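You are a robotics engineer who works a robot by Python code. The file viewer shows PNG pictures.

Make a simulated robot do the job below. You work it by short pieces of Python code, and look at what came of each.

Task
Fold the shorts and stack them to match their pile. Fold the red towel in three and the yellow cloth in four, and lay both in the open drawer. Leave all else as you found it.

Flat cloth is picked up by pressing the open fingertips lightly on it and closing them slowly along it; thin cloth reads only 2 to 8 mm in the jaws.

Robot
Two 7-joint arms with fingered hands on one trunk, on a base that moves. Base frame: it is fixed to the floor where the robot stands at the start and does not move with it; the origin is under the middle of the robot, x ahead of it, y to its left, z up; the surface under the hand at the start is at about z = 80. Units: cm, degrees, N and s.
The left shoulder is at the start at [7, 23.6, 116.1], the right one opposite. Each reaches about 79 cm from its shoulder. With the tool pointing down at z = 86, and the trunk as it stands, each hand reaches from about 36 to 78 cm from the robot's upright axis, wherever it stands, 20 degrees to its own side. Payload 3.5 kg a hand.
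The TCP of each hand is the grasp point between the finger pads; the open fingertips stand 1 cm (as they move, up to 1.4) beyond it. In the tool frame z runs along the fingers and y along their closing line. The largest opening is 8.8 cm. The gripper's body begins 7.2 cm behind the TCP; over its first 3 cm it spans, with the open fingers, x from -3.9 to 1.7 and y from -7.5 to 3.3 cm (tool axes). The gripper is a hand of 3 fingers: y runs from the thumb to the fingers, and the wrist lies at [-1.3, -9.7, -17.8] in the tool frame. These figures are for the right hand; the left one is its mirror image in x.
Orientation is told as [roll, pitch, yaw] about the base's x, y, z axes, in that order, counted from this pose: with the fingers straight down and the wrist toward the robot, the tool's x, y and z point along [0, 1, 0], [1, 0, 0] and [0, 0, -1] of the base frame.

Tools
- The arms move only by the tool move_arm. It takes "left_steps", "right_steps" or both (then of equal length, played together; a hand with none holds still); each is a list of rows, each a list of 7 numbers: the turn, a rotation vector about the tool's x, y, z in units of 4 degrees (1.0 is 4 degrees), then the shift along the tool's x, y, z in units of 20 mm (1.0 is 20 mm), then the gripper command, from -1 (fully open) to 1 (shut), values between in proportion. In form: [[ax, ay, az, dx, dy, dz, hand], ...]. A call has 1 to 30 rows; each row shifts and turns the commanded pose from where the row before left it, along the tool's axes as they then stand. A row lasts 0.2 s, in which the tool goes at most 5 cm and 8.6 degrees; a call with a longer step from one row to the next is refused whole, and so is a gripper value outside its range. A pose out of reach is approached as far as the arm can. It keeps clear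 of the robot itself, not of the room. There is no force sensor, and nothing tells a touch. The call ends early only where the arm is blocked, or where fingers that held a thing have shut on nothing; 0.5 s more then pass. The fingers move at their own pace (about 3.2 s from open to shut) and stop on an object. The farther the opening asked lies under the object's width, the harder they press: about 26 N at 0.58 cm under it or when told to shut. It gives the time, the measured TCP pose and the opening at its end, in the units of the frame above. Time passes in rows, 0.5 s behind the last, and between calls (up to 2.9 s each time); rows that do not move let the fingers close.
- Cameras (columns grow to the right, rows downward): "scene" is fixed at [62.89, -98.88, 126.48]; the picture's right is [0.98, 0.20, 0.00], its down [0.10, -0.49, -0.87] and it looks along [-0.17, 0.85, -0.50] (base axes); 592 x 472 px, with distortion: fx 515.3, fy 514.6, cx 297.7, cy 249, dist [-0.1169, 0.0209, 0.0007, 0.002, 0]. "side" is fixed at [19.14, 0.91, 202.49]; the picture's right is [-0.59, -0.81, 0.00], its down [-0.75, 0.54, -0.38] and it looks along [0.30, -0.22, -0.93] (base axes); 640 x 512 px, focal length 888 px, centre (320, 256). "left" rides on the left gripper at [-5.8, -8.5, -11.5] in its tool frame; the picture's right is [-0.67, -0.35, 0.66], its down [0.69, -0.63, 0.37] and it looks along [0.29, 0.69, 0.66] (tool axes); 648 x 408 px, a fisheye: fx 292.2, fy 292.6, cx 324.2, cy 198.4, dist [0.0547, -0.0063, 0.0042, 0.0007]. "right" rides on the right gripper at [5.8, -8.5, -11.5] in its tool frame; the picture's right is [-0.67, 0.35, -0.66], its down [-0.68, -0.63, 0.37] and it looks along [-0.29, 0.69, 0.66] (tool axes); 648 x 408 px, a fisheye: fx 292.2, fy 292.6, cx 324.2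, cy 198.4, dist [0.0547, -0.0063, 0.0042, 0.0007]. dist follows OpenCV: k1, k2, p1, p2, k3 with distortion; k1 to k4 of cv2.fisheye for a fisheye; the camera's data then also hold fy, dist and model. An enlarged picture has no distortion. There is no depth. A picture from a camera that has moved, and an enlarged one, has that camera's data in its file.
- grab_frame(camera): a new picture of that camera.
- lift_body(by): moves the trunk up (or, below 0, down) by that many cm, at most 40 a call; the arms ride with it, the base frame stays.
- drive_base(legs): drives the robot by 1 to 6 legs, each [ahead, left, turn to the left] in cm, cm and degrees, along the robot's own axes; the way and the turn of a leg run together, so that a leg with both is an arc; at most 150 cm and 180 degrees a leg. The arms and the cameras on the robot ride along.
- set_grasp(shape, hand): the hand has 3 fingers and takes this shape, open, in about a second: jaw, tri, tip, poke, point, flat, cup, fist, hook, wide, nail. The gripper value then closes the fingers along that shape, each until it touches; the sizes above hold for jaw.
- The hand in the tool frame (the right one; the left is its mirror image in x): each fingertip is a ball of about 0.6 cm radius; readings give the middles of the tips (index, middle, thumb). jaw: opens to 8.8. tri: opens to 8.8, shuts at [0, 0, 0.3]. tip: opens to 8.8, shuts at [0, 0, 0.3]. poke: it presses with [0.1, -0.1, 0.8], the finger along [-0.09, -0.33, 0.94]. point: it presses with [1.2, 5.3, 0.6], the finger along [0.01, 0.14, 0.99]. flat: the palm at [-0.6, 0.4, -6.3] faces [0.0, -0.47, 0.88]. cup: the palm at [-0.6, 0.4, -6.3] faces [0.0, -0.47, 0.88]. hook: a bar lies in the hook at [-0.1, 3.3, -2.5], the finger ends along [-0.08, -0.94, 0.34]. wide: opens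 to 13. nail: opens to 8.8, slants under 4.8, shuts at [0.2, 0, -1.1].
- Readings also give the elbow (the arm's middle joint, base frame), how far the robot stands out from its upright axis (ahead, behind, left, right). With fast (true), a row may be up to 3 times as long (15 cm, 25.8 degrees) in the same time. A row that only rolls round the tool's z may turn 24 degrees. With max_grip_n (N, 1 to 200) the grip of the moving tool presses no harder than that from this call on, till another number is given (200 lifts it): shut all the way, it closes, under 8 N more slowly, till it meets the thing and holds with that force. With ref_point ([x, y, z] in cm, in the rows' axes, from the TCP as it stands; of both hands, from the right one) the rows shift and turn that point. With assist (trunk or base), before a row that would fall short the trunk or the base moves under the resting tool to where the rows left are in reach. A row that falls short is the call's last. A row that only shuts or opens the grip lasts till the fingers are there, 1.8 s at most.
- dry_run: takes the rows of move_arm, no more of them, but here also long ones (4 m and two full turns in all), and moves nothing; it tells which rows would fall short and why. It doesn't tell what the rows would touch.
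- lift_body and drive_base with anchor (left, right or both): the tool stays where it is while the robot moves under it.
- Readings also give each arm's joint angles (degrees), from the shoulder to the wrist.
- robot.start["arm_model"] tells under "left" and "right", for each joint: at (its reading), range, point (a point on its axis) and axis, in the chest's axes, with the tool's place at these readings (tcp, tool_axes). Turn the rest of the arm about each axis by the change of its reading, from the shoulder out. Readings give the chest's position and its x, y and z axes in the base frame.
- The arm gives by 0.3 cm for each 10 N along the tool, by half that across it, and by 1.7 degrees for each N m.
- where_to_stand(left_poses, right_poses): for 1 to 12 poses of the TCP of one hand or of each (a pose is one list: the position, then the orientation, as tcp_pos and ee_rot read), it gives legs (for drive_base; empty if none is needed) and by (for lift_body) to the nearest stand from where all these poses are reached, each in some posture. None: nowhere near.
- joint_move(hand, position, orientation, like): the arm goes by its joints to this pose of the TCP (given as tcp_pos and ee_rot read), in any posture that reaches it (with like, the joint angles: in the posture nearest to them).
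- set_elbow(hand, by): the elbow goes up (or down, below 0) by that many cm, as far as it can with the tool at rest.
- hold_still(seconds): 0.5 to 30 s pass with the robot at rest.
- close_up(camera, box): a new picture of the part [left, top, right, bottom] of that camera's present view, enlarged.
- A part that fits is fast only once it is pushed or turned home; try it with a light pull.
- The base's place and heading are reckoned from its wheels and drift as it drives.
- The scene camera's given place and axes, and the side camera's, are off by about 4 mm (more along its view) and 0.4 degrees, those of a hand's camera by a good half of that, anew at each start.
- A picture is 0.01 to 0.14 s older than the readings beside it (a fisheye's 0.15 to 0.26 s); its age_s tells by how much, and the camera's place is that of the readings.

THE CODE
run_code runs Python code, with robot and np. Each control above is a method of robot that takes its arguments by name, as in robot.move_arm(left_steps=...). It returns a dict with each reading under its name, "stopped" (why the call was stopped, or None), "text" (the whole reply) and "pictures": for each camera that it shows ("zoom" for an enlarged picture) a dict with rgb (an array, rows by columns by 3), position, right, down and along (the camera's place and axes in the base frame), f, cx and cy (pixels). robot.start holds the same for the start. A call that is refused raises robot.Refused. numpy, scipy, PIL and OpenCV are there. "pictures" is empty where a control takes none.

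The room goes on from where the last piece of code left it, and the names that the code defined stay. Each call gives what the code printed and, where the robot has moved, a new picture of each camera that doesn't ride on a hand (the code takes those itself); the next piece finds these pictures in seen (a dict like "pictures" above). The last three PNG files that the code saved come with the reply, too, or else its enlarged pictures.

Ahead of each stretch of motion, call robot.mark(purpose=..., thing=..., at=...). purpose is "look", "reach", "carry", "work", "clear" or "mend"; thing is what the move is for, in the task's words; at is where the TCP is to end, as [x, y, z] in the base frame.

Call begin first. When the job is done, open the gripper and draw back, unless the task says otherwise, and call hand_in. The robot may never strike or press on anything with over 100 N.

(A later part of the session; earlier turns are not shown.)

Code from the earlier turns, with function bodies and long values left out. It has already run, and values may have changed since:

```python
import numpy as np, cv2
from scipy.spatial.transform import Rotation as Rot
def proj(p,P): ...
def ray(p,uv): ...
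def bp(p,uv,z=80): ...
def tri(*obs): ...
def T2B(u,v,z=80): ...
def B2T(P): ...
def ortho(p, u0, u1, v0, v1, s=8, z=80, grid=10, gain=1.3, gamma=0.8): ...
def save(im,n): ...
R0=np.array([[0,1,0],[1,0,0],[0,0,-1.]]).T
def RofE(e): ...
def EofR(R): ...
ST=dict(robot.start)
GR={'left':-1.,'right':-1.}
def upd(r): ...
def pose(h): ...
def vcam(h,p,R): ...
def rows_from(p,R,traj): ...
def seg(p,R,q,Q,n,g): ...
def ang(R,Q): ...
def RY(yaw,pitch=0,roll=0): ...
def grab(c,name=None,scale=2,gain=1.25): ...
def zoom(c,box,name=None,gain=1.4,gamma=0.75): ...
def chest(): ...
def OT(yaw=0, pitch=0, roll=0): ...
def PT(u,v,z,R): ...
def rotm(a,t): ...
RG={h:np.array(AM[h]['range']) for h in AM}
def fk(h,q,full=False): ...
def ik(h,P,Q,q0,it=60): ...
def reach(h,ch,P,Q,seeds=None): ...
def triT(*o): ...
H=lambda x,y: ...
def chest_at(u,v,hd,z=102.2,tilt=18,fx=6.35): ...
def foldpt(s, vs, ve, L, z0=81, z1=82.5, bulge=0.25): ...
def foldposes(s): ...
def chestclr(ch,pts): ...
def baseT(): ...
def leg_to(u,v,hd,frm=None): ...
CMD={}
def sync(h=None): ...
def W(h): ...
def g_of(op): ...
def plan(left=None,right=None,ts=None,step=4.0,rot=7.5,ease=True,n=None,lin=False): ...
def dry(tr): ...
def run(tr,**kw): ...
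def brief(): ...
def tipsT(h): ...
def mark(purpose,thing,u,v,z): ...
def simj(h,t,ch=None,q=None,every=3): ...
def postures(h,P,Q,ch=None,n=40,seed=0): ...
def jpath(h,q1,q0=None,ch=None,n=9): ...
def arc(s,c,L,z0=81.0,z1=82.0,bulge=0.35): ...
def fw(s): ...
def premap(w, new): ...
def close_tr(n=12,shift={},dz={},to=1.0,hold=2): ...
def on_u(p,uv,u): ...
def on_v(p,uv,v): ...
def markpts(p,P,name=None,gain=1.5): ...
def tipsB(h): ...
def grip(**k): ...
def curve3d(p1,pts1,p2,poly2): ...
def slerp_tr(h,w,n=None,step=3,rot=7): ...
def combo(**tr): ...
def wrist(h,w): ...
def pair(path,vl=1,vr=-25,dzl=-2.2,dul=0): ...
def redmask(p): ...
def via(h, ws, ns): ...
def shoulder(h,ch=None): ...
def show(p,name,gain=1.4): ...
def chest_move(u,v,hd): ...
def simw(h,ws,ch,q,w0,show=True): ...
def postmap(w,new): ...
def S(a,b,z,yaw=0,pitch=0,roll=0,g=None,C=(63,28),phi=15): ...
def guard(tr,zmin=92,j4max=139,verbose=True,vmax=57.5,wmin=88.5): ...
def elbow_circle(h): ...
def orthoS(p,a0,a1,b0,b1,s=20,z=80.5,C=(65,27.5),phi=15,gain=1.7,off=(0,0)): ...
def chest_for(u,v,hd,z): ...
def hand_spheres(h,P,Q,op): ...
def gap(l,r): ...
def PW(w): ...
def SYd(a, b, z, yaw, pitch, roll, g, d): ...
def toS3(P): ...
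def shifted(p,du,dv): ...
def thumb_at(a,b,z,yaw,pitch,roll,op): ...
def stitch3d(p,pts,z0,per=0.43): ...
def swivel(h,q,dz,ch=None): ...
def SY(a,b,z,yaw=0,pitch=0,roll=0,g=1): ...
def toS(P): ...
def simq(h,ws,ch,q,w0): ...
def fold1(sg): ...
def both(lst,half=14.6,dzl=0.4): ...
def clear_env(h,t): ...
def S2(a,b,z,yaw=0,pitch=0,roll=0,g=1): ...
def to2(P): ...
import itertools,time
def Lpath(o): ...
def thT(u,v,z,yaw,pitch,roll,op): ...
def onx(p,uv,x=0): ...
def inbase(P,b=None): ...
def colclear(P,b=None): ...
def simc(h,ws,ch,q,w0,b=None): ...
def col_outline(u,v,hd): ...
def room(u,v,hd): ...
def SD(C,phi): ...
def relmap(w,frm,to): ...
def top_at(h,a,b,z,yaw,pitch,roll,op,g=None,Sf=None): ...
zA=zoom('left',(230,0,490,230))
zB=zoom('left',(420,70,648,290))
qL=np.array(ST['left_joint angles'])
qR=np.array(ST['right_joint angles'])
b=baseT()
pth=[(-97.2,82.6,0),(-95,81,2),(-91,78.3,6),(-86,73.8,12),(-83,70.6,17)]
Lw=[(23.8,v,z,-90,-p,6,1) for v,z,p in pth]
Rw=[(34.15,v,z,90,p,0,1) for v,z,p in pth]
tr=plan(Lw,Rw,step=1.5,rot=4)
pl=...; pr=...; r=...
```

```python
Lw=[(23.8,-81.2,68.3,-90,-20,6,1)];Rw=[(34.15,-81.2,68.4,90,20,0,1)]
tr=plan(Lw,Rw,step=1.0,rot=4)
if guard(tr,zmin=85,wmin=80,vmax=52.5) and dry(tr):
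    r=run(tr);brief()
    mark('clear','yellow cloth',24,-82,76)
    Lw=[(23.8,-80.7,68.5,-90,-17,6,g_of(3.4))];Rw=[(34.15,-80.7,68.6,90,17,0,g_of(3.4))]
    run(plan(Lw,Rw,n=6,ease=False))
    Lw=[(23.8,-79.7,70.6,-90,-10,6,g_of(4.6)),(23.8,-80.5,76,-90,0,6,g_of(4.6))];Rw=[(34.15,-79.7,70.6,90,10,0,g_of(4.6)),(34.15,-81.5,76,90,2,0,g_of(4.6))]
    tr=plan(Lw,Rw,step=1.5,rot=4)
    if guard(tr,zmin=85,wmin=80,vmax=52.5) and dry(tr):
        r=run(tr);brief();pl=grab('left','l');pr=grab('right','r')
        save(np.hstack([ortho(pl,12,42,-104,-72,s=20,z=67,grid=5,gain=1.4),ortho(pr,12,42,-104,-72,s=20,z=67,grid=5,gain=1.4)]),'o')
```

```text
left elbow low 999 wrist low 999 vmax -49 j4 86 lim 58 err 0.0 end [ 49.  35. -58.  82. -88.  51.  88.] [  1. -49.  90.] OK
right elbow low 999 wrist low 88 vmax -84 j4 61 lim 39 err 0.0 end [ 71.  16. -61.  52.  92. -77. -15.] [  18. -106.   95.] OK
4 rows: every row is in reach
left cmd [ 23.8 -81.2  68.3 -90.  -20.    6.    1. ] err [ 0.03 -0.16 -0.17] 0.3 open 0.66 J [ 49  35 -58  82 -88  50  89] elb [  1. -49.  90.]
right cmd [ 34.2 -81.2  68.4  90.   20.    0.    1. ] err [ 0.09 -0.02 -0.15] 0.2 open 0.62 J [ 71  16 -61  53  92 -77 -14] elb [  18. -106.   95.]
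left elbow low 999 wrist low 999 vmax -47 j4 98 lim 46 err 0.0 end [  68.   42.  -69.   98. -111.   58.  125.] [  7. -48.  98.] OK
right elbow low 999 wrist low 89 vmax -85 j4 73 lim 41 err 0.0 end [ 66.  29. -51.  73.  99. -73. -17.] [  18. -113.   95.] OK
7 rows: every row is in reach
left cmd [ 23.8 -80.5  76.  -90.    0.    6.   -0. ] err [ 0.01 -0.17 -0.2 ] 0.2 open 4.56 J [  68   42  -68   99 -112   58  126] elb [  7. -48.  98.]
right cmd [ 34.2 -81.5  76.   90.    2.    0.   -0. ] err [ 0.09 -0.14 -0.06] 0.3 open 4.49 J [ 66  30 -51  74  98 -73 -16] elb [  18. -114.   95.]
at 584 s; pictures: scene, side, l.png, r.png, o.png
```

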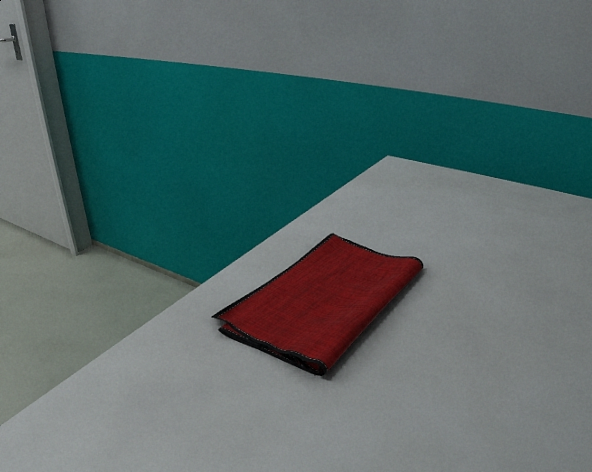

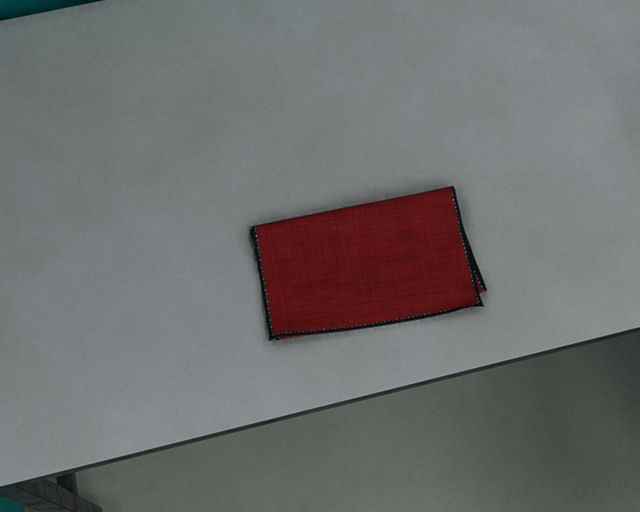

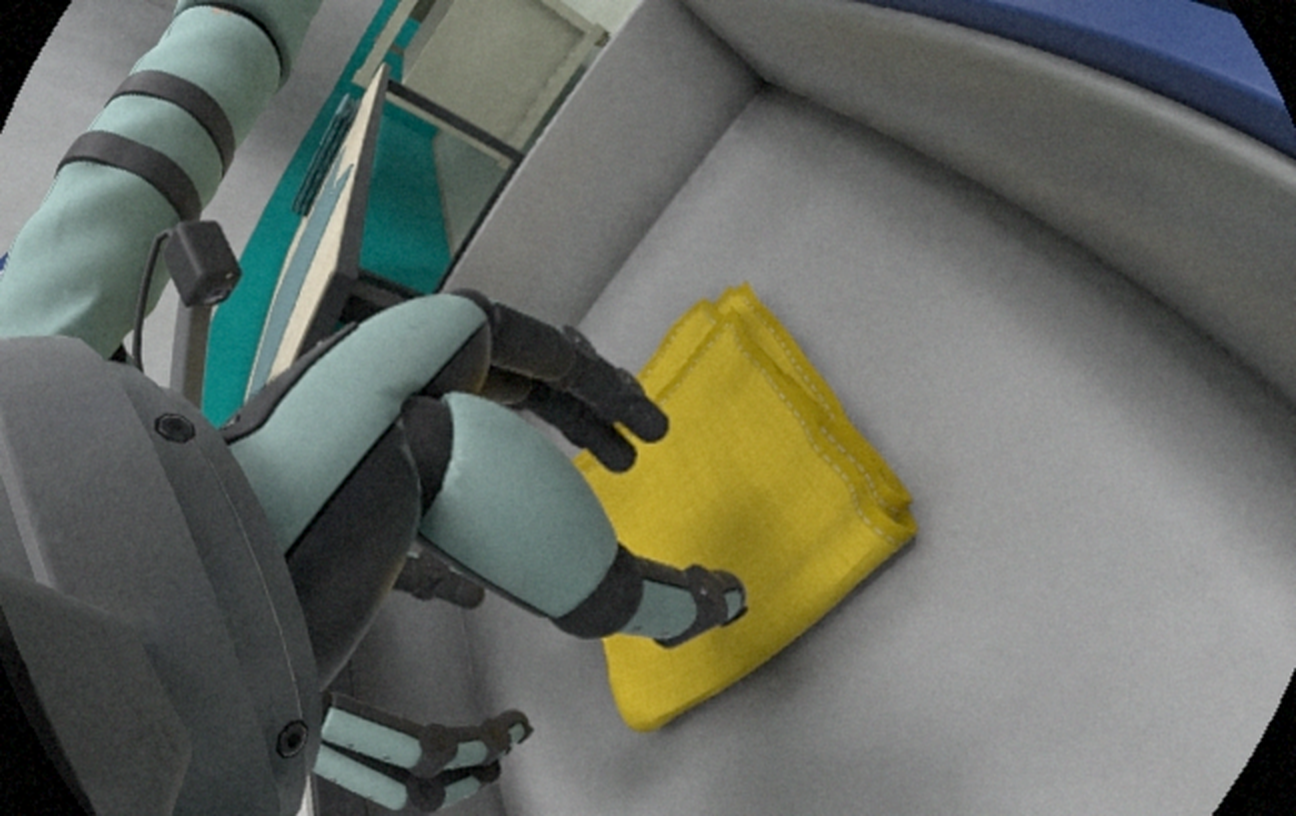

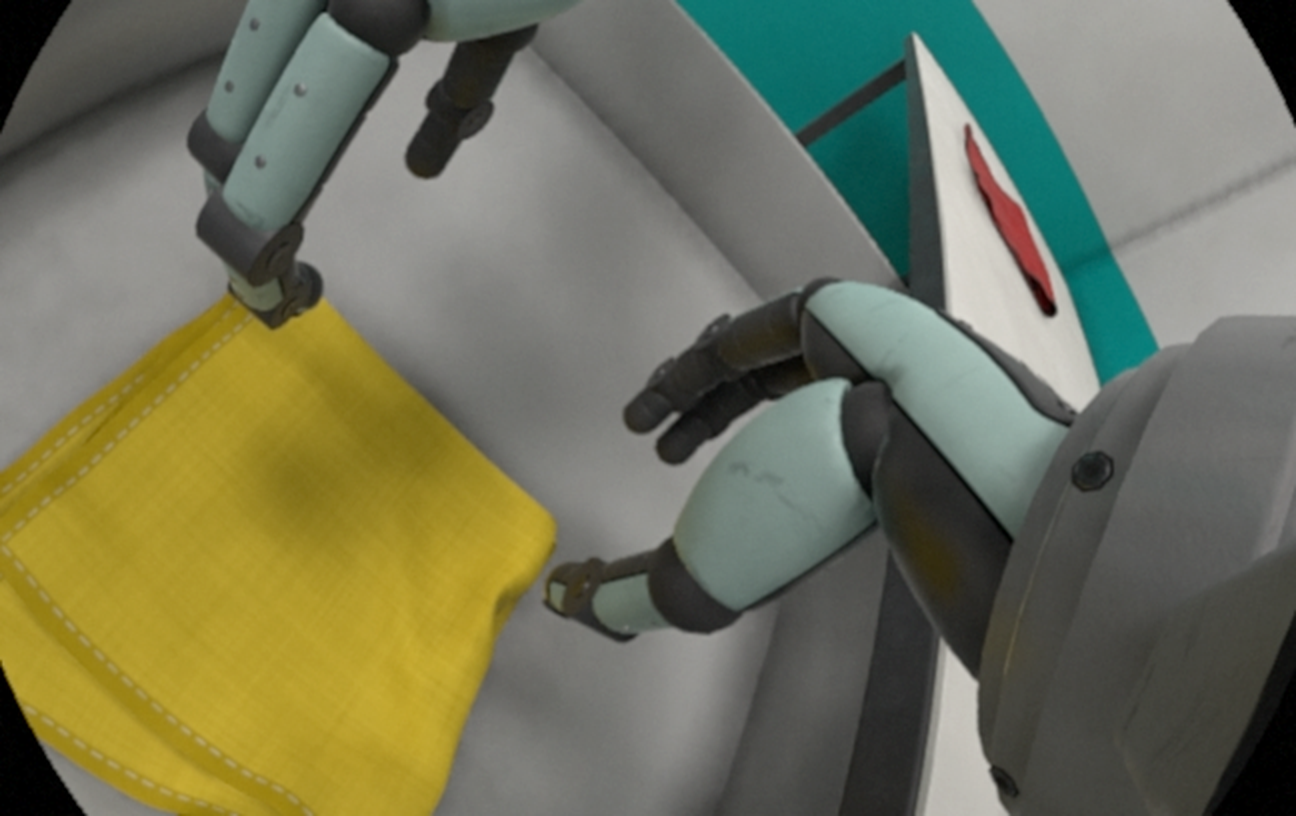

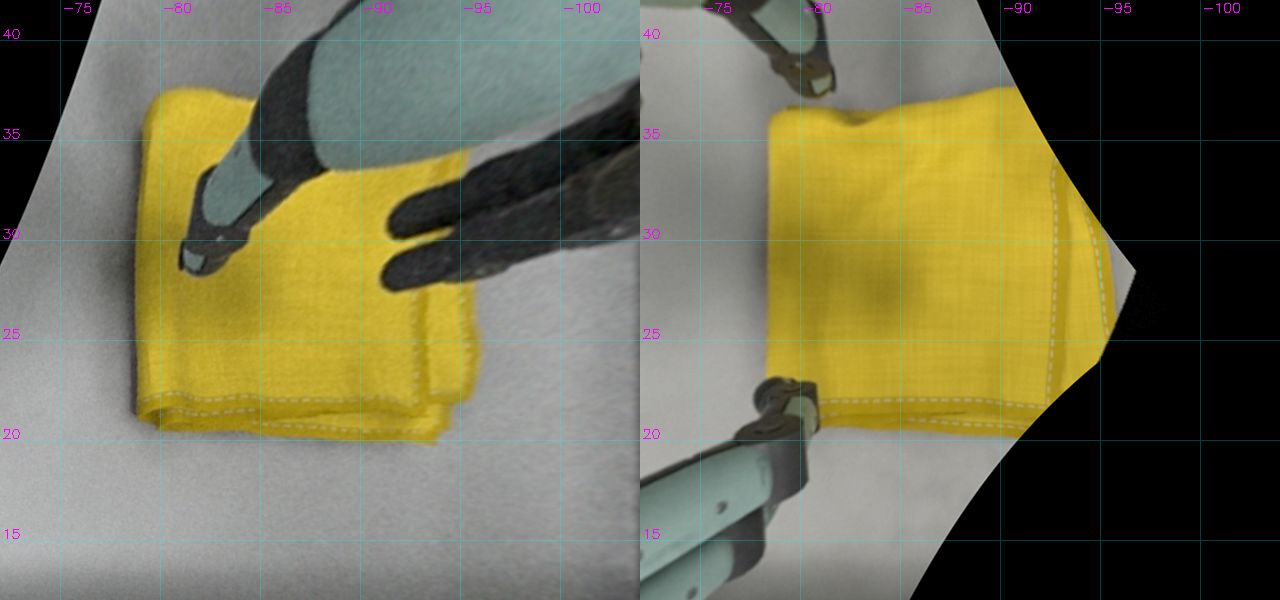

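```python
print('back',[B2T(x).round(1) for x in bp(pr,np.array([[775,630],[745,720],[720,810]])/2,65.95)],'left',[B2T(x).round(1) for x in bp(pr,np.array([[540,55],[650,170],[750,280]])/2,65.95)])
print('right',[B2T(x).round(1) for x in bp(pl,np.array([[765,85],[670,205],[590,305]])/2,65.95)],'front',[B2T(x).round(1) for x in bp(pl,np.array([[900,150],[1100,270],[1280,400]])/2,65.95)])
BOX={'table':((44,-117,77),(119,53.5,80.1)),'pile':((54,-95,80),(85,-61,89)),'lw':((7,-52.8,64),(47,-51.8,75.8)),'rw':((7,-106.5,64),(47,-105.4,75.8)),'front':((7,-107.5,63),(10,-50.5,77.2)),'floor':((7,-106,64),(47,-52,66))}
def boxd(c,r_,bx):
    lo,hi=np.array(bx[0]),np.array(bx[1]);return float((np.linalg.norm(np.maximum(np.maximum(lo-c,c-hi),0),axis=1)-r_).min())
def envq(h,P,Q,g,q,ch):
    c,r_=hand_spheres(h,P,Q,(1-g)*4.4);c=np.array([B2T(x) for x in c])[3:];r_=r_[3:]
    pts=fk(h,q,True)[2];el=B2T(pts[3]@ch[1].T+ch[0]);w=B2T(pts[5]@ch[1].T+ch[0]);s=B2T(pts[1]@ch[1].T+ch[0])
    c=np.r_[c,np.linspace(w,el,6),np.linspace(el,s,4)[1:]];r_=np.r_[r_,[5.5,5,5,5.3,5.8,7.5],[6.5]*3]
    return {k:boxd(c,r_,b) for k,b in BOX.items()}
def sime(h,ws,ch,q,w0,b=None):
    q=np.array(q,float);prev=np.array(w0[:7],float);em=0;lim=999;qs=[];cl={k:99 for k in BOX};cc=99;j6=999
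    for w in ws:
        n=int(max(np.linalg.norm(np.array(w[:3])-prev[:3])/2.5,np.abs(np.array(w[3:6])-prev[3:6]).max()/5))+1
        for t in np.arange(1,n+1)/n:
            x=prev*(1-t)+np.array(w[:7])*t;P,Q=T2B(*x[:3]),OT(*x[3:6])
            q,e,pts=ik(h,ch[1].T@(P-ch[0]),ch[1].T@Q,q);el=B2T(pts[3]@ch[1].T+ch[0])
            em=max(em,e);lim=min(lim,(q-RG[h][:,0]).min(),(RG[h][:,1]-q).min());j6=min(j6,abs(q[5]))
            for k,d in envq(h,P,Q,x[6],q,ch).items(): cl[k]=min(cl[k],d)
            if el[2]<100: cc=min(cc,colclear(el,b))
        prev=np.array(w[:7],float);qs.append((q.round().astype(int).tolist(),el.round().astype(int).tolist()))
    return dict(e=round(float(em),1),lim=round(lim),j6=round(j6),col=round(cc),**{k:round(v,1) for k,v in cl.items() if v<8}),qs
def guard2(tr,show=True):
    ch=chest();ok=True
    for h,t in tr.items():
        q=np.array(ST[h+'_joint angles']);cl={k:99 for k in BOX};em=0;lim=999
        for P,Q,g in t:
            q,e,pts=ik(h,ch[1].T@(P-ch[0]),ch[1].T@Q,q);em=max(em,e);lim=min(lim,(q-RG[h][:,0]).min(),(RG[h][:,1]-q).min())
            for k,d in envq(h,P,Q,g,q,ch).items(): cl[k]=min(cl[k],d)
        good=em<1 and lim>4 and min(v for k,v in cl.items() if k not in('floor',))>1.0 and cl['floor']>0;ok&=good
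        if show or not good: print(h,'e %.1f lim %.0f'%(em,lim),{k:round(v,1) for k,v in cl.items() if v<8},q.round(),'OK' if good else 'BAD')
    return ok
print(chest()[0][2])
for k in ((12,5,0,-20,-20,-12,5),(15,5,0,-20,-25,-12,5)):
    print(gap(PW((38.6,-72,68.5,-90+k[2],k[3],k[5],1)),PW((15,-72,68.5,-90+k[0],k[4],k[6],1))))
```

```text
back [array([ 51.6, -74.4,  66. ]), array([ 51.5, -80.2,  66. ]), array([ 51.9, -85.1,  66. ])] left [array([ 17.4, -52.6,  66. ]), array([ 28.9, -52.5,  66. ]), array([ 40. , -52.1,  66. ])]
right [array([  10. , -105.3,   66. ]), array([  20. , -105.3,   66. ]), array([  28.9, -105.7,   66. ])] front [array([ 10. , -92.5,  66. ]), array([  9.9, -81. ,  66. ]), array([  9.6, -73.4,  66. ])]
109.55
13.243446807960929
14.268890441052587
at 584 s; pictures: none, as the robot has not moved
```

```python
qL0=[40,35,-45,100,30,-60,70];qR0=[50,35,-60,100,30,-80,100]
def layw(ul,ur,yl,yr,rl,rr):
    pth=[(-57.5,90,-8),(-57.5,83,-8),(-64,76.5,-14),(-72,68.3,-22)]
    return [(ul,v,z,-90+yl,p,rl,1) for v,z,p in pth],[(ur,v,z,-90+yr,p,rr,1) for v,z,p in pth]
wl,wr=layw(38.6,15,8,10,8,0);print([round(gap(PW(a),PW(c)),1) for a,c in zip(wl,wr)])
def start(h,w,c,b):
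    # posture reached from a hand-forward pose
    q0=qL0 if h=='left' else qR0;s=1 if h=='left' else -1
    w0=relmap((50,12*s,c[0][2]-22,0,-10,0,1),np.array([0,0,0.]),b)
    q,e,_=ik(h,c[1].T@(T2B(*w0[:3])-c[0]),c[1].T@OT(*w0[3:6]),q0,it=200);return q,np.array(w0)
for zc in (109.5,116.9):
  for u,v,hd in ((14,-10,-90),(14,-16,-90),(14,-10,-78),(14,-16,-78),(8,-12,-72),(8,-18,-72),(2,-16,-62),(2,-22,-62)):
    b=np.array([u,v,hd],float);c=chest_for(u,v,hd,zc)
    ql,l0=start('left',wl,c,b);qr,r0=start('right',wr,c,b);l0[2]=r0[2]=100
    a,qa=sime('left',wl,c,ql,l0,b);bb,qb=sime('right',wr,c,qr,r0,b)
    print(zc,(u,v,hd),room(u,v,hd),a,[x[0][3] for x in qa],qa[-1][1],'|',bb,[x[0][3] for x in qb])
```

```text
[5.8, 5.8, 5.9, 6.0]
109.5 (14, -10, -90) (6.6, 26.7) {'e': 0.0, 'lim': 2, 'j6': 67, 'col': 19, 'table': -1.0, 'lw': 1.1, 'floor': 3.1} [136, 132, 114, 85] [52, -34, 87] | {'e': 0.0, 'lim': 15, 'j6': 60, 'col': 19, 'lw': 1.2, 'front': -2.2, 'floor': 3.1} [120, 117, 101, 70]
109.5 (14, -16, -90) (6.6, 20.7) {'e': 2.5, 'lim': 2, 'j6': 58, 'col': -3, 'table': -5.9, 'pile': 6.7, 'lw': 0.0, 'floor': 3.1} [142, 142, 125, 98] [42, -29, 79] | {'e': 0.0, 'lim': 11, 'j6': 74, 'col': 21, 'lw': 1.2, 'front': -2.2, 'floor': 3.1} [131, 127, 112, 85]
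109.5 (14, -10, -78) (5.0, 23.9) {'e': 0.0, 'lim': 2, 'j6': 60, 'col': 18, 'table': -0.2, 'lw': 1.1, 'floor': 3.1} [125, 121, 103, 70] [50, -33, 88] | {'e': 0.0, 'lim': 12, 'j6': 69, 'col': 21, 'lw': 1.2, 'front': -2.2, 'floor': 3.1} [132, 128, 113, 85]
109.5 (14, -16, -78) (5.0, 18.1) {'e': 0.0, 'lim': 2, 'j6': 70, 'col': 19, 'table': -1.2, 'lw': 1.1, 'floor': 3.1} [138, 134, 116, 87] [53, -35, 87] | {'e': 0.0, 'lim': 2, 'j6': 83, 'col': 23, 'lw': 1.2, 'front': -2.2, 'floor': 3.1} [142, 137, 123, 97]
109.5 (8, -12, -72) (10.6, 21.8) {'e': 0.0, 'lim': 2, 'j6': 50, 'col': 17, 'table': -1.2, 'lw': 1.1, 'floor': 3.1} [123, 120, 101, 68] [45, -30, 87] | {'e': 0.0, 'lim': 12, 'j6': 81, 'col': 22, 'lw': 1.2, 'front': -2.2, 'floor': 3.1} [132, 128, 113, 88]
109.5 (8, -18, -72) (10.6, 16.1) {'e': 0.0, 'lim': 2, 'j6': 58, 'col': 16, 'table': -2.8, 'lw': 1.1, 'floor': 3.1} [136, 132, 115, 85] [47, -31, 85] | {'e': 1.0, 'lim': 2, 'j6': 96, 'col': 23, 'lw': 1.2, 'front': -2.2, 'floor': 3.1} [139, 135, 122, 98]
109.5 (2, -16, -62) (16.3, 18.0) {'e': 0.0, 'lim': 5, 'j6': 41, 'col': 15, 'table': -1.9, 'lw': 1.1, 'floor': 3.1} [120, 116, 98, 64] [39, -29, 86] | {'e': 1.4, 'lim': 2, 'j6': 93, 'col': 22, 'lw': 1.2, 'front': -2.2, 'floor': 3.1} [133, 130, 118, 95]
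109.5 (2, -22, -62) (16.3, 12.7) {'e': 0.0, 'lim': 2, 'j6': 47, 'col': 13, 'table': -4.0, 'lw': 0.8, 'floor': 3.1} [133, 129, 111, 82] [39, -28, 83] | {'e': 11.5, 'lim': 2, 'j6': 25, 'col': 99, 'lw': 1.7, 'front': -2.2, 'floor': 3.1} [133, 123, 111, 91]
116.9 (14, -10, -90) (6.6, 26.7) {'e': 0.0, 'lim': 18, 'j6': 50, 'col': 16, 'table': 2.4, 'lw': 1.1, 'floor': 3.1} [126, 119, 97, 58] [47, -34, 95] | {'e': 0.0, 'lim': 21, 'j6': 35, 'col': 13, 'lw': 1.2, 'front': -2.2, 'floor': 3.1} [111, 104, 83, 32]
116.9 (14, -16, -90) (6.6, 20.7) {'e': 0.0, 'lim': 6, 'j6': 61, 'col': 17, 'table': 1.5, 'lw': 1.1, 'floor': 3.1} [138, 130, 109, 75] [51, -36, 94] | {'e': 0.0, 'lim': 19, 'j6': 55, 'col': 14, 'lw': 1.2, 'front': -2.2, 'floor': 3.1} [122, 115, 95, 59]
116.9 (14, -10, -78) (5.0, 23.9) {'e': 0.0, 'lim': 22, 'j6': 36, 'col': 14, 'table': 3.0, 'lw': 1.1, 'floor': 3.1} [115, 108, 85, 31] [42, -34, 97] | {'e': 0.0, 'lim': 20, 'j6': 52, 'col': 16, 'lw': 1.2, 'front': -2.2, 'floor': 3.1} [122, 115, 95, 58]
116.9 (14, -16, -78) (5.0, 18.1) {'e': 0.0, 'lim': 16, 'j6': 53, 'col': 14, 'table': 2.2, 'lw': 1.1, 'floor': 3.1} [128, 121, 99, 61] [48, -35, 94] | {'e': 0.0, 'lim': 12, 'j6': 67, 'col': 17, 'lw': 1.2, 'front': -2.2, 'floor': 3.1} [132, 124, 106, 74]
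116.9 (8, -12, -72) (10.6, 21.8) {'e': 0.0, 'lim': 22, 'j6': 25, 'col': 14, 'table': 3.0, 'lw': 1.1, 'floor': 3.1} [113, 106, 83, 25] [37, -33, 97] | {'e': 0.0, 'lim': 20, 'j6': 64, 'col': 17, 'lw': 1.2, 'front': -2.2, 'floor': 3.1} [122, 115, 96, 62]
116.9 (8, -18, -72) (10.6, 16.1) {'e': 0.0, 'lim': 18, 'j6': 41, 'col': 13, 'table': 3.0, 'lw': 1.1, 'floor': 3.1} [126, 119, 98, 59] [43, -32, 93] | {'e': 0.0, 'lim': 14, 'j6': 79, 'col': 17, 'lw': 1.2, 'front': -2.2, 'floor': 3.1} [129, 122, 105, 75]
116.9 (2, -16, -62) (16.3, 18.0) {'e': 0.4, 'lim': 9, 'j6': 9, 'col': 13, 'table': 3.0, 'lw': 1.1, 'floor': 3.1} [110, 103, 79, 11] [31, -34, 99] | {'e': 0.0, 'lim': 9, 'j6': 82, 'col': 18, 'lw': 1.2, 'front': -2.2, 'floor': 3.1} [124, 117, 101, 71]
116.9 (2, -22, -62) (16.3, 12.7) {'e': 0.0, 'lim': 20, 'j6': 28, 'col': 11, 'table': 3.0, 'lw': 1.1, 'floor': 3.1} [123, 116, 94, 54] [37, -30, 93] | {'e': 2.0, 'lim': 2, 'j6': 96, 'col': 16, 'lw': 1.2, 'front': -2.2, 'floor': 3.1} [129, 122, 107, 80]
at 584 s; pictures: none, as the robot has not moved
```

```python
def handclr(h,w):
    P,Q,g=PW(w);c,r_=hand_spheres(h,P,Q,(1-g)*4.4);c=np.array([B2T(x) for x in c])[3:]
    return min(boxd(c,r_[3:],b) for k,b in BOX.items() if k!='floor')
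res=[]
for ul,ur in ((38.3,15.7),(37.5,16.5),(37,17)):
    for yl,rl,pl_ in itertools.product((0,10),(0,5,10),(-5,-12,-18)):
        l=(ul,-72,68.3,-90+yl,pl_,rl,.3);cl=handclr('left',l)
        for yr,rr,pr_ in itertools.product((-10,0,10),(0,-5,-10),(-5,-12,-18)):
            r_=(ur,-72,68.3,-90+yr,pr_,rr,.3);cr=handclr('right',r_);g=gap(PW(l),PW(r_))
            res.append((round(min(cl,cr,g),1),ul,ur,(yl,pl_,rl),(yr,pr_,rr),round(cl,1),round(cr,1),round(g,1)))
for x in sorted(res,key=lambda x:-x[0])[:14]: print(x)
print([x for x in sorted(res,key=lambda x:-x[0]) if x[3][1]<=-12 and x[4][1]<=-12][:6])
```

```text
(2.7, 37, 17, (10, -5, 0), (10, -12, -10), 2.7, 2.7, 2.8)
(2.6, 37, 17, (0, -5, 5), (10, -12, -10), 2.6, 2.7, 2.7)
(2.5, 38.3, 15.7, (10, -5, 5), (0, -18, -10), 2.5, 2.6, 2.6)
(2.4, 38.3, 15.7, (0, -18, 10), (-10, -5, -5), 2.4, 3.3, 2.6)
(2.4, 37.5, 16.5, (0, -18, 10), (10, -5, -10), 2.8, 2.8, 2.4)
(2.4, 37, 17, (0, -18, 5), (0, -5, 0), 2.5, 2.4, 3.0)
(2.4, 37, 17, (0, -18, 10), (0, -5, 0), 2.8, 2.4, 2.4)
(2.3, 38.3, 15.7, (0, -5, 10), (0, -5, -5), 2.4, 2.3, 2.5)
(2.3, 38.3, 15.7, (0, -5, 10), (0, -18, -10), 2.4, 2.6, 2.3)
(2.3, 38.3, 15.7, (0, -12, 10), (-10, -5, 0), 2.4, 2.3, 2.7)
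(2.3, 38.3, 15.7, (0, -12, 10), (0, -5, -5), 2.4, 2.3, 2.9)
(2.3, 38.3, 15.7, (0, -18, 10), (-10, -5, 0), 2.4, 2.3, 3.5)
(2.3, 38.3, 15.7, (0, -18, 10), (0, -5, -5), 2.4, 2.3, 3.5)
(2.3, 38.3, 15.7, (0, -18, 10), (0, -5, -10), 2.4, 3.2, 2.3)
[(2.2, 37.5, 16.5, (10, -12, 0), (10, -12, -10), 2.4, 2.2, 2.6), (2.2, 37, 17, (0, -12, 5), (10, -18, -10), 2.5, 2.2, 2.7), (2.2, 37, 17, (0, -18, 5), (10, -18, -10), 2.5, 2.2, 2.3), (2.2, 37, 17, (10, -12, 0), (10, -18, -10), 2.9, 2.2, 2.5), (2.1, 38.3, 15.7, (0, -18, 10), (-10, -12, 0), 2.4, 2.1, 2.4), (2.1, 37.5, 16.5, (0, -12, 10), (10, -12, -10), 3.2, 2.2, 2.1)]
at 584 s; pictures: none, as the robot has not moved
```

```python
pick=np.array([16,-11.5,0.])
b=baseT();ch=chest()
lt=relmap((69,-0.3,93-7,0,-8,4,g_of(7)),pick,b);rt=relmap((69,-22.9,93-7,0,-8,-2,g_of(7)),pick,b);print(np.round(lt,1),np.round(rt,1))
qL=np.array(ST['left_joint angles']);qR=np.array(ST['right_joint angles'])
for mid in ([(24,-78,85,-70,-10,6,0),(27,-73,88,-30,-20,5,0)],[(24,-78,85,-70,-20,6,0),(27,-73,88,-35,-30,5,0)],[(24,-78,85,-70,0,15,0),(27,-73,88,-35,-10,20,0)],[(24,-78,85,-70,-15,15,0),(27,-73,88,-40,-22,20,0)],[(24,-78,85,-65,-25,0,0),(27,-73,88,-20,-35,0,0)]):
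    print(mid[1][3:6],sime('left',mid+[lt],ch,qL,W('left')),simc('left',mid+[lt],ch,qL,W('left'))[0]['dq'])
mid=[(34.5,-86,85,70,-3,0,0),(35,-92,88,35,-8,0,0)]
print(sime('right',mid+[rt],ch,qR,W('right')))
```

```text
[ 29.1 -69.6  86.    9.4  -8.    4.   -0.6] [ 32.8 -91.9  86.    9.4  -8.   -2.   -0.6]
(-30, -20, 5) ({'e': 13.7, 'lim': 2, 'j6': 54, 'col': 21}, [([63, 53, -56, 116, -121, 55, 155], [3, -43, 100]), ([38, 38, -23, 124, -162, 78, 170], [-4, -46, 88]), ([44, 38, -16, 108, -162, 97, 170], [-1, -46, 90])]) 5
(-35, -30, 5) ({'e': 13.7, 'lim': 2, 'j6': 43, 'col': 19}, [([55, 54, -51, 116, -114, 45, 149], [0, -42, 97]), ([30, 36, -22, 126, -162, 63, 170], [-7, -47, 86]), ([44, 38, -16, 108, -162, 97, 170], [-1, -46, 90])]) 5
(-35, -10, 20) ({'e': 13.7, 'lim': 2, 'j6': 58, 'col': 22}, [([71, 52, -63, 119, -138, 65, 163], [6, -44, 102]), ([54, 48, -38, 122, -162, 85, 170], [1, -43, 96]), ([44, 38, -16, 108, -162, 97, 170], [-1, -46, 90])]) 6
(-40, -22, 20) ({'e': 13.7, 'lim': 2, 'j6': 49, 'col': 22}, [([57, 54, -54, 121, -135, 49, 161], [1, -42, 98]), ([40, 46, -30, 126, -162, 67, 170], [-4, -43, 91]), ([44, 38, -16, 108, -162, 97, 170], [-1, -46, 90])]) 6
(-20, -35, 0) ({'e': 13.7, 'lim': 2, 'j6': 39, 'col': 15}, [([50, 53, -47, 114, -108, 41, 148], [-1, -41, 96]), ([22, 28, -15, 126, -162, 57, 170], [-11, -50, 83]), ([44, 38, -16, 108, -162, 97, 170], [-1, -46, 90])]) 6
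({'e': 0.0, 'lim': 24, 'j6': 70, 'col': 23, 'table': 7.5}, [([65, 45, -47, 96, 91, -71, 14], [18, -121, 98]), ([59, 54, -44, 115, 67, -79, 64], [15, -126, 99]), ([60, 45, -49, 120, 61, -113, 106], [16, -122, 96])])
at 584 s; pictures: none, as the robot has not moved
```

```python
for mid in ([(24,-79,82,-75,-18,5,0),(26,-77,86,-50,-40,5,0),(28,-73,87,-20,-48,5,0),(29,-70,87,5,-30,4,0)],
            [(24,-79,82,-78,-20,5,0),(26,-77,86,-55,-45,5,0),(28,-73,87,-25,-52,5,0),(29,-70,87,5,-35,4,0)],
            [(25,-80,82,-78,-20,5,0),(29,-79,84,-55,-38,5,0),(31,-76,85,-25,-42,5,0),(31,-72,86,0,-28,4,0)],
            [(25,-80,82,-78,-20,10,0),(28,-79,84,-60,-42,15,0),(30,-76,85,-35,-48,20,0),(31,-72,86,-5,-32,10,0)]):
    print(sime('left',mid+[lt],ch,qL,W('left')),simc('left',mid+[lt],ch,qL,W('left'))[0]['dq'])
# joint-space alternative
q1,e,_=ik('left',ch[1].T@(T2B(*lt[:3])-ch[0]),ch[1].T@OT(*lt[3:6]),qL0,it=200);print(q1.round(),e)
```

```text
({'e': 18.1, 'lim': 2, 'j6': 31, 'col': -6, 'front': 3.5}, [([56, 50, -54, 110, -108, 46, 138], [1, -43, 96]), ([32, 45, -35, 120, -140, 31, 170], [-7, -44, 88]), ([7, -21, 1, 125, -162, 55, 114], [-16, -75, 81]), ([4, -21, 4, 121, -162, 42, 123], [-17, -75, 81]), ([6, -21, 12, 119, -162, 54, 122], [-16, -74, 80])]) 22
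({'e': 18.1, 'lim': 2, 'j6': 20, 'col': -6, 'front': 3.5}, [([55, 50, -53, 108, -101, 46, 129], [1, -43, 96]), ([33, 47, -37, 116, -113, 20, 150], [-7, -43, 89]), ([10, 9, -13, 123, -162, 37, 151], [-16, -60, 79]), ([3, -21, 2, 121, -162, 37, 124], [-18, -75, 81]), ([6, -21, 12, 119, -162, 54, 122], [-16, -74, 80])]) 20
({'e': 18.1, 'lim': 2, 'j6': 28, 'col': -6, 'lw': 7.6, 'front': 3.5}, [([56, 48, -53, 105, -102, 47, 129], [2, -44, 96]), ([41, 43, -41, 110, -125, 28, 158], [-3, -45, 90]), ([14, -18, 1, 115, -162, 58, 114], [-13, -68, 79]), ([9, -21, 5, 116, -162, 44, 120], [-15, -74, 81]), ([6, -21, 12, 119, -162, 54, 122], [-16, -74, 80])]) 23
({'e': 18.1, 'lim': 2, 'j6': 23, 'col': -6, 'lw': 7.5, 'front': 3.5}, [([55, 49, -54, 109, -109, 43, 135], [2, -44, 95]), ([34, 40, -38, 113, -133, 23, 155], [-6, -46, 87]), ([9, -14, -7, 117, -162, 44, 115], [-15, -71, 80]), ([8, -21, 3, 116, -162, 40, 116], [-16, -75, 81]), ([6, -21, 12, 119, -162, 54, 122], [-16, -74, 80])]) 12
[  48.   28.  -33.  118.   53. -126.   93.] 0.0015160137354922108
at 584 s; pictures: none, as the robot has not moved
```

```python
Lw=[(23.8,-78,83,-88,-3,6,g_of(5.5)),(24,-73,89,-80,-10,6,g_of(7))]
Rw=[(34.5,-86,84,70,-3,0,g_of(5.5)),(35,-92,87,35,-8,0,g_of(7)),rt]
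tr=plan(Lw,Rw,step=3.5,rot=7.5)
print(min(gap(a,b) for a,b in zip(tr['left'],tr['right'])))
mark('reach','red towel',70,-11,81.5)
if guard2(tr) and dry(tr):
    r=run(tr);r=upd(robot.lift_body(by=7.2));print(r['stopped']);sync();brief()
    ch=chest();q0=np.array(ST['left_joint angles']);lt=relmap((69,-0.3,94,0,-8,4,g_of(7)),pick,baseT())
    for like in ([48,28,-33,118,53,-126,93],[55,45,-45,110,55,-100,90]):
        q1,e,_=ik('left',ch[1].T@(T2B(*lt[:3])-ch[0]),ch[1].T@OT(*lt[3:6]),like,it=200);print(q1.round(),e)
        for t in np.linspace(0,1,9):
            q=q0*(1-t)+q1*t;p,R=fk('left',q);P=ch[1]@p+ch[0];Q=ch[1]@R
            print(B2T(P).round(),round(min(envq('left',P,Q,-.6,q,ch).values()),1),round(gap((P,Q,-.6),(*CMD['right'],GR['right'])),1),end=' ; ')
        print()
    pl=grab('left','l');pr=grab('right','r')
```

```text
6.180497028323645
left e 0.0 lim 32 {} [ 65.  61. -52. 112. -97.  60. 128.] OK
right e 0.0 lim 24 {'table': 7.5} [  59.   45.  -49.  120.   61. -113.  106.] OK
13 rows: every row is in reach
None
left cmd [ 24.  -73.1  95.8 -79.9 -10.3   5.7  -0.6] err [0. 0. 0.] 0.0 open 7.14 J [ 60  56 -51 105 -97  62 122] elb [ -0. -42. 110.]
right cmd [ 32.9 -91.9  93.    9.6  -8.2  -1.8  -0.6] err [0. 0. 0.] 0.0 open 6.83 J [  44   28  -33  113   50 -114   86] elb [  10. -118.   97.]
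[  47.   28.  -36.  112.   52. -119.   90.] 0.002569487202865845
[ 24. -73.  96.] 23.0 6.9 ; [ 26. -79. 102.] 25.4 3.3 ; [ 29. -82. 108.] 23.5 6.4 ; [ 32. -81. 113.] 21.7 9.6 ; [ 36. -78. 114.] 20.0 8.3 ; [ 38. -74. 110.] 18.3 7.6 ; [ 38. -72. 104.] 16.8 6.6 ; [ 34. -70.  98.] 15.5 5.1 ; [ 29. -70.  94.] 14.3 4.5 ; 
[  56.   38.  -48.  112.   59. -114.  101.] 0.0069944372506278
[ 24. -73.  96.] 23.0 6.9 ; [ 25. -79. 102.] 26.1 3.4 ; [ 28. -82. 107.] 25.0 6.0 ; [ 32. -81. 111.] 24.0 9.3 ; [ 35. -79. 112.] 22.9 9.0 ; [ 38. -76. 109.] 21.9 8.0 ; [ 37. -73. 104.] 20.9 6.7 ; [ 34. -71.  98.] 19.1 5.2 ; [ 29. -70.  94.] 17.8 4.5 ;
at 589 s; pictures: scene, side, l.png, r.png
```

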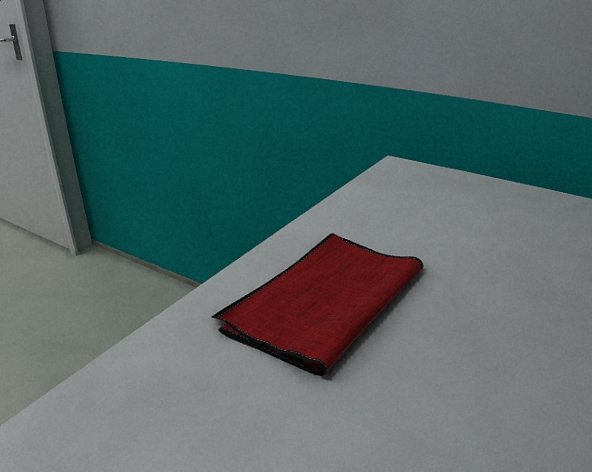

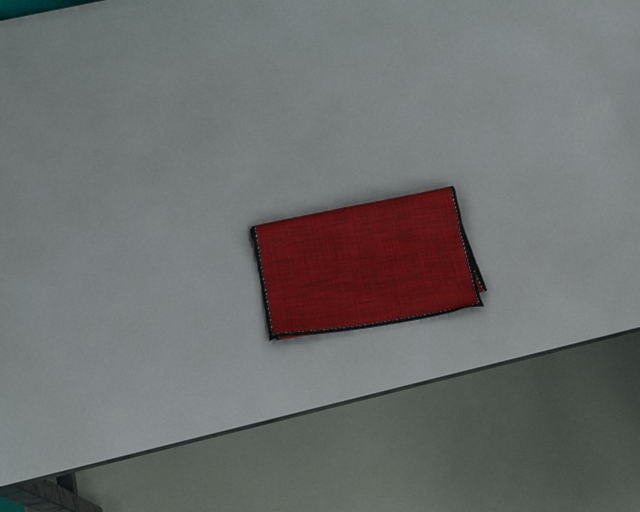

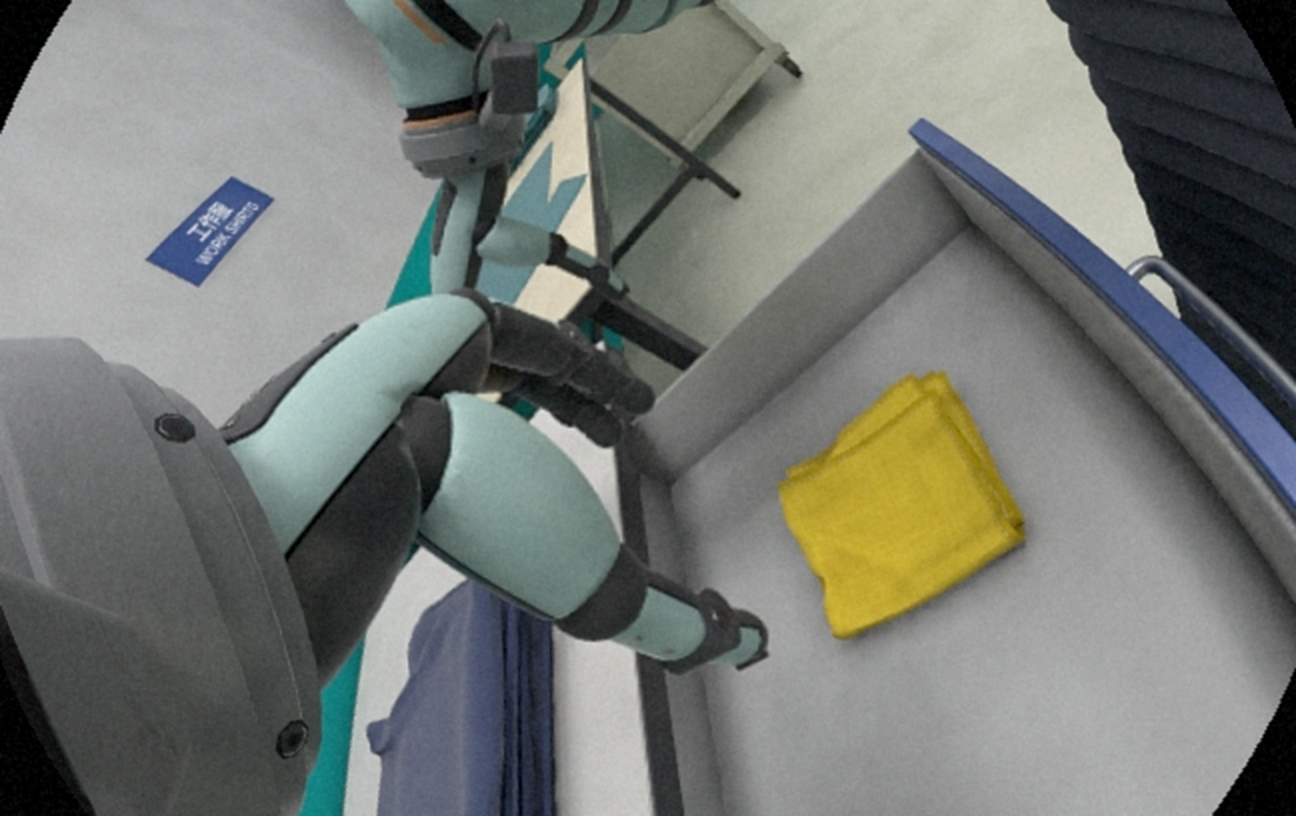

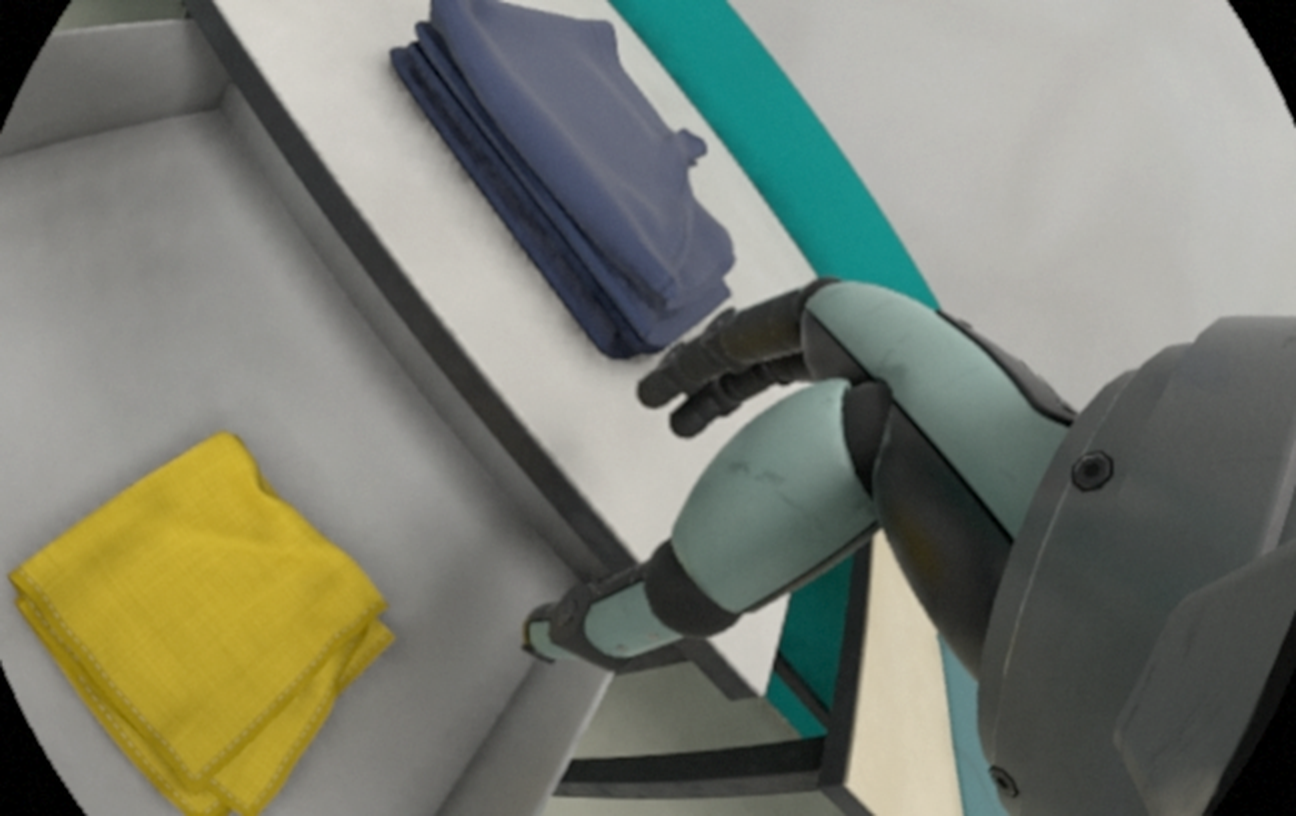

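```python
e=Rot.from_matrix(OT(*lt[3:6])@R0.T).as_euler('xyz',degrees=True)
r=upd(robot.joint_move(hand='left',position=T2B(*lt[:3]).round(2).tolist(),orientation=e.round(2).tolist(),like=[56,38,-48,112,59,-114,101]));print(r['stopped']);sync();brief()
mid=np.array([-19,-24,2.])
print([room(*(mid*(1-t)+pick*t)) for t in np.linspace(0,1,6)],[room(*(baseT()*(1-t)+mid*t)) for t in np.linspace(0,1,6)])
if not r['stopped']:
    r=upd(robot.drive_base(legs=[leg_to(*mid),leg_to(*pick,frm=mid)]));print(r['stopped'],baseT());sync();brief()
    pl=grab('left','l');pr=grab('right','r')
```

```text
None
left cmd [ 29.2 -69.6  93.9   9.2  -7.9   3.8  -0.6] err [0. 0. 0.] 0.0 open 7.18 J [  55   38  -47  113   59 -114  100] elb [  2. -48. 103.]
right cmd [ 32.9 -92.   93.1   9.6  -8.2  -1.9  -0.6] err [0. 0. 0.] 0.0 open 6.83 J [  44   28  -33  113   50 -115   86] elb [  10. -118.   97.]
[(47.1, 11.8), (40.2, 9.2), (33.4, 9.8), (26.5, 12.2), (19.6, 14.6), (12.7, 17.1)] [(47.3, 6.1), (47.3, 4.8), (47.2, 4.7), (47.2, 4.7), (47.1, 8.1), (47.1, 11.8)]
None [ 16.68 -12.39  -0.4 ]
left cmd [69.5 -1.8 94.  -0.4 -7.9  3.8 -0.6] err [0. 0. 0.] 0.0 open 7.18 J [  55   38  -47  113   59 -114  101] elb [ 46.  24. 103.]
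right cmd [ 69.5 -24.5  93.1   0.   -8.2  -1.9  -0.6] err [0. 0. 0.] 0.0 open 6.83 J [  44   28  -33  113   50 -115   86] elb [ 43. -47.  97.]
at 598 s; pictures: scene, side, l.png, r.png
```

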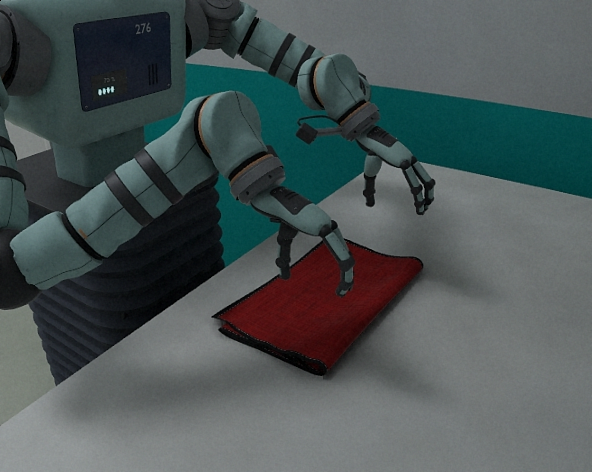

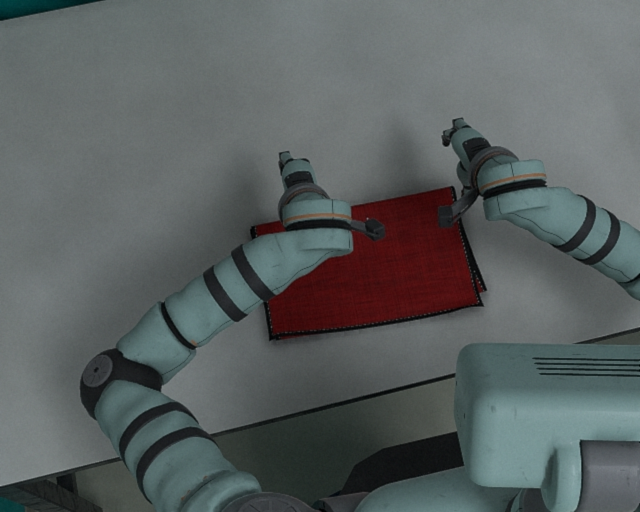

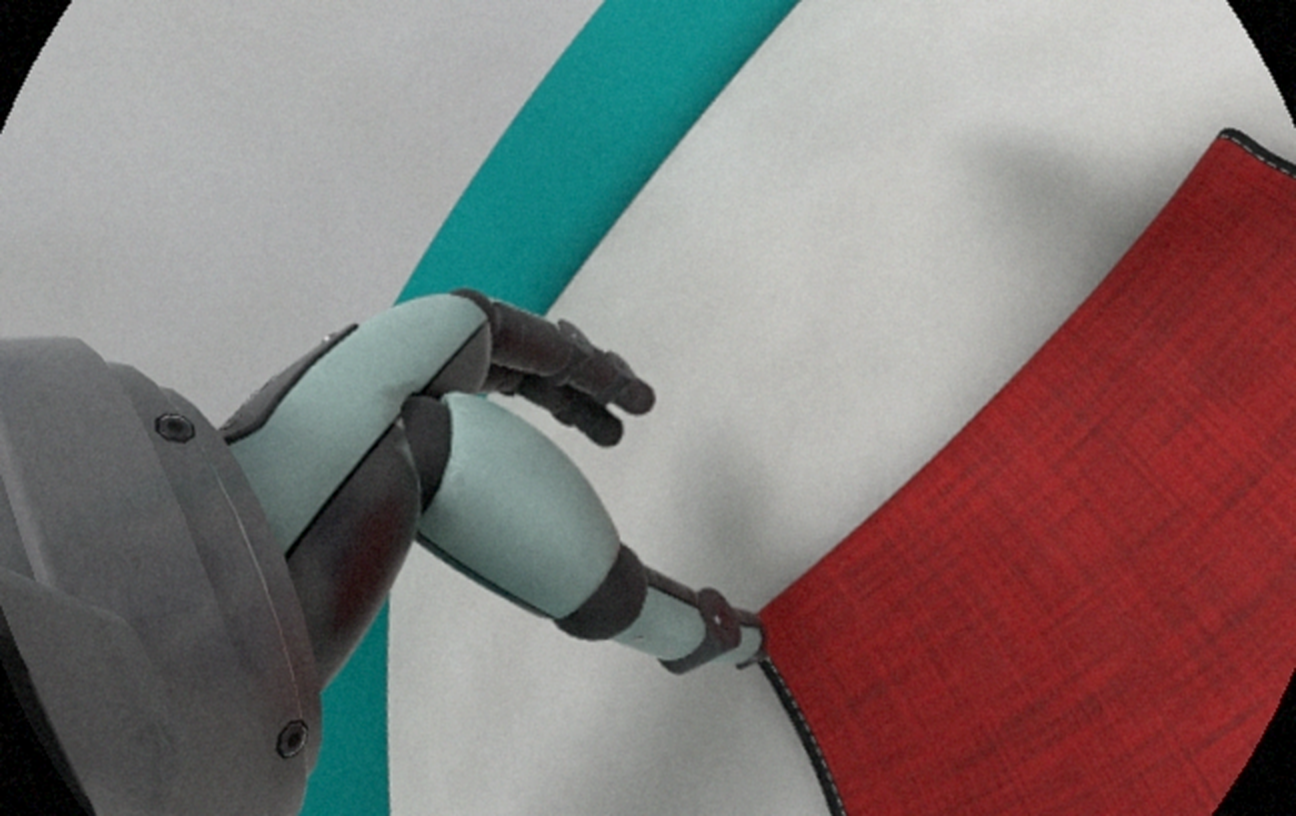

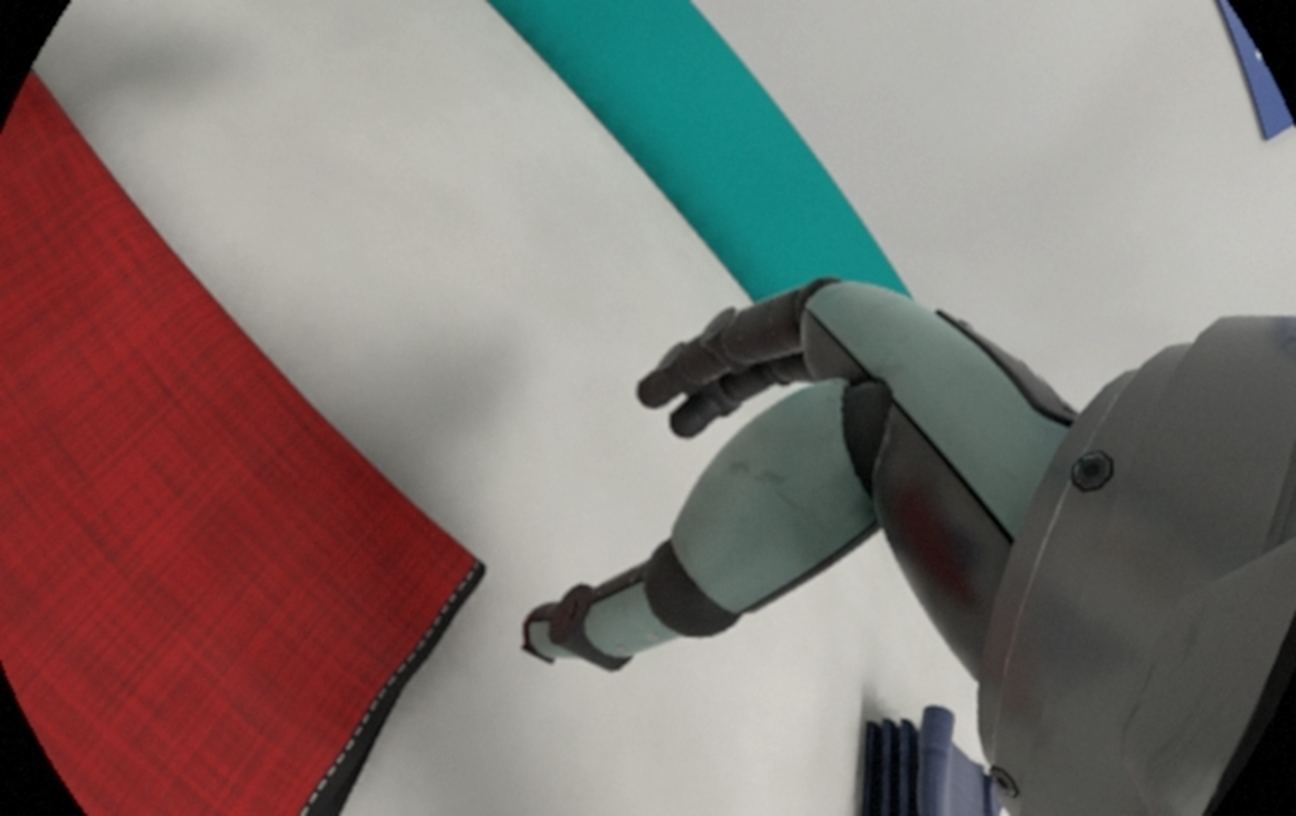

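```python
save(np.hstack([ortho(pl,50,80,-32,10,s=17,z=81.8,grid=5,gain=1.5),ortho(pr,50,80,-32,10,s=17,z=81.8,grid=5,gain=1.5)]),'o')
zs=zoom('scene',(205,295,345,390),'zs',gain=2.2)
pd=grab('side');save(ortho(pd,50,80,-32,10,s=17,z=81.8,grid=5,gain=1.8),'o2')
```

```text
at 598 s; pictures: o.png, zs.png, o2.png
```

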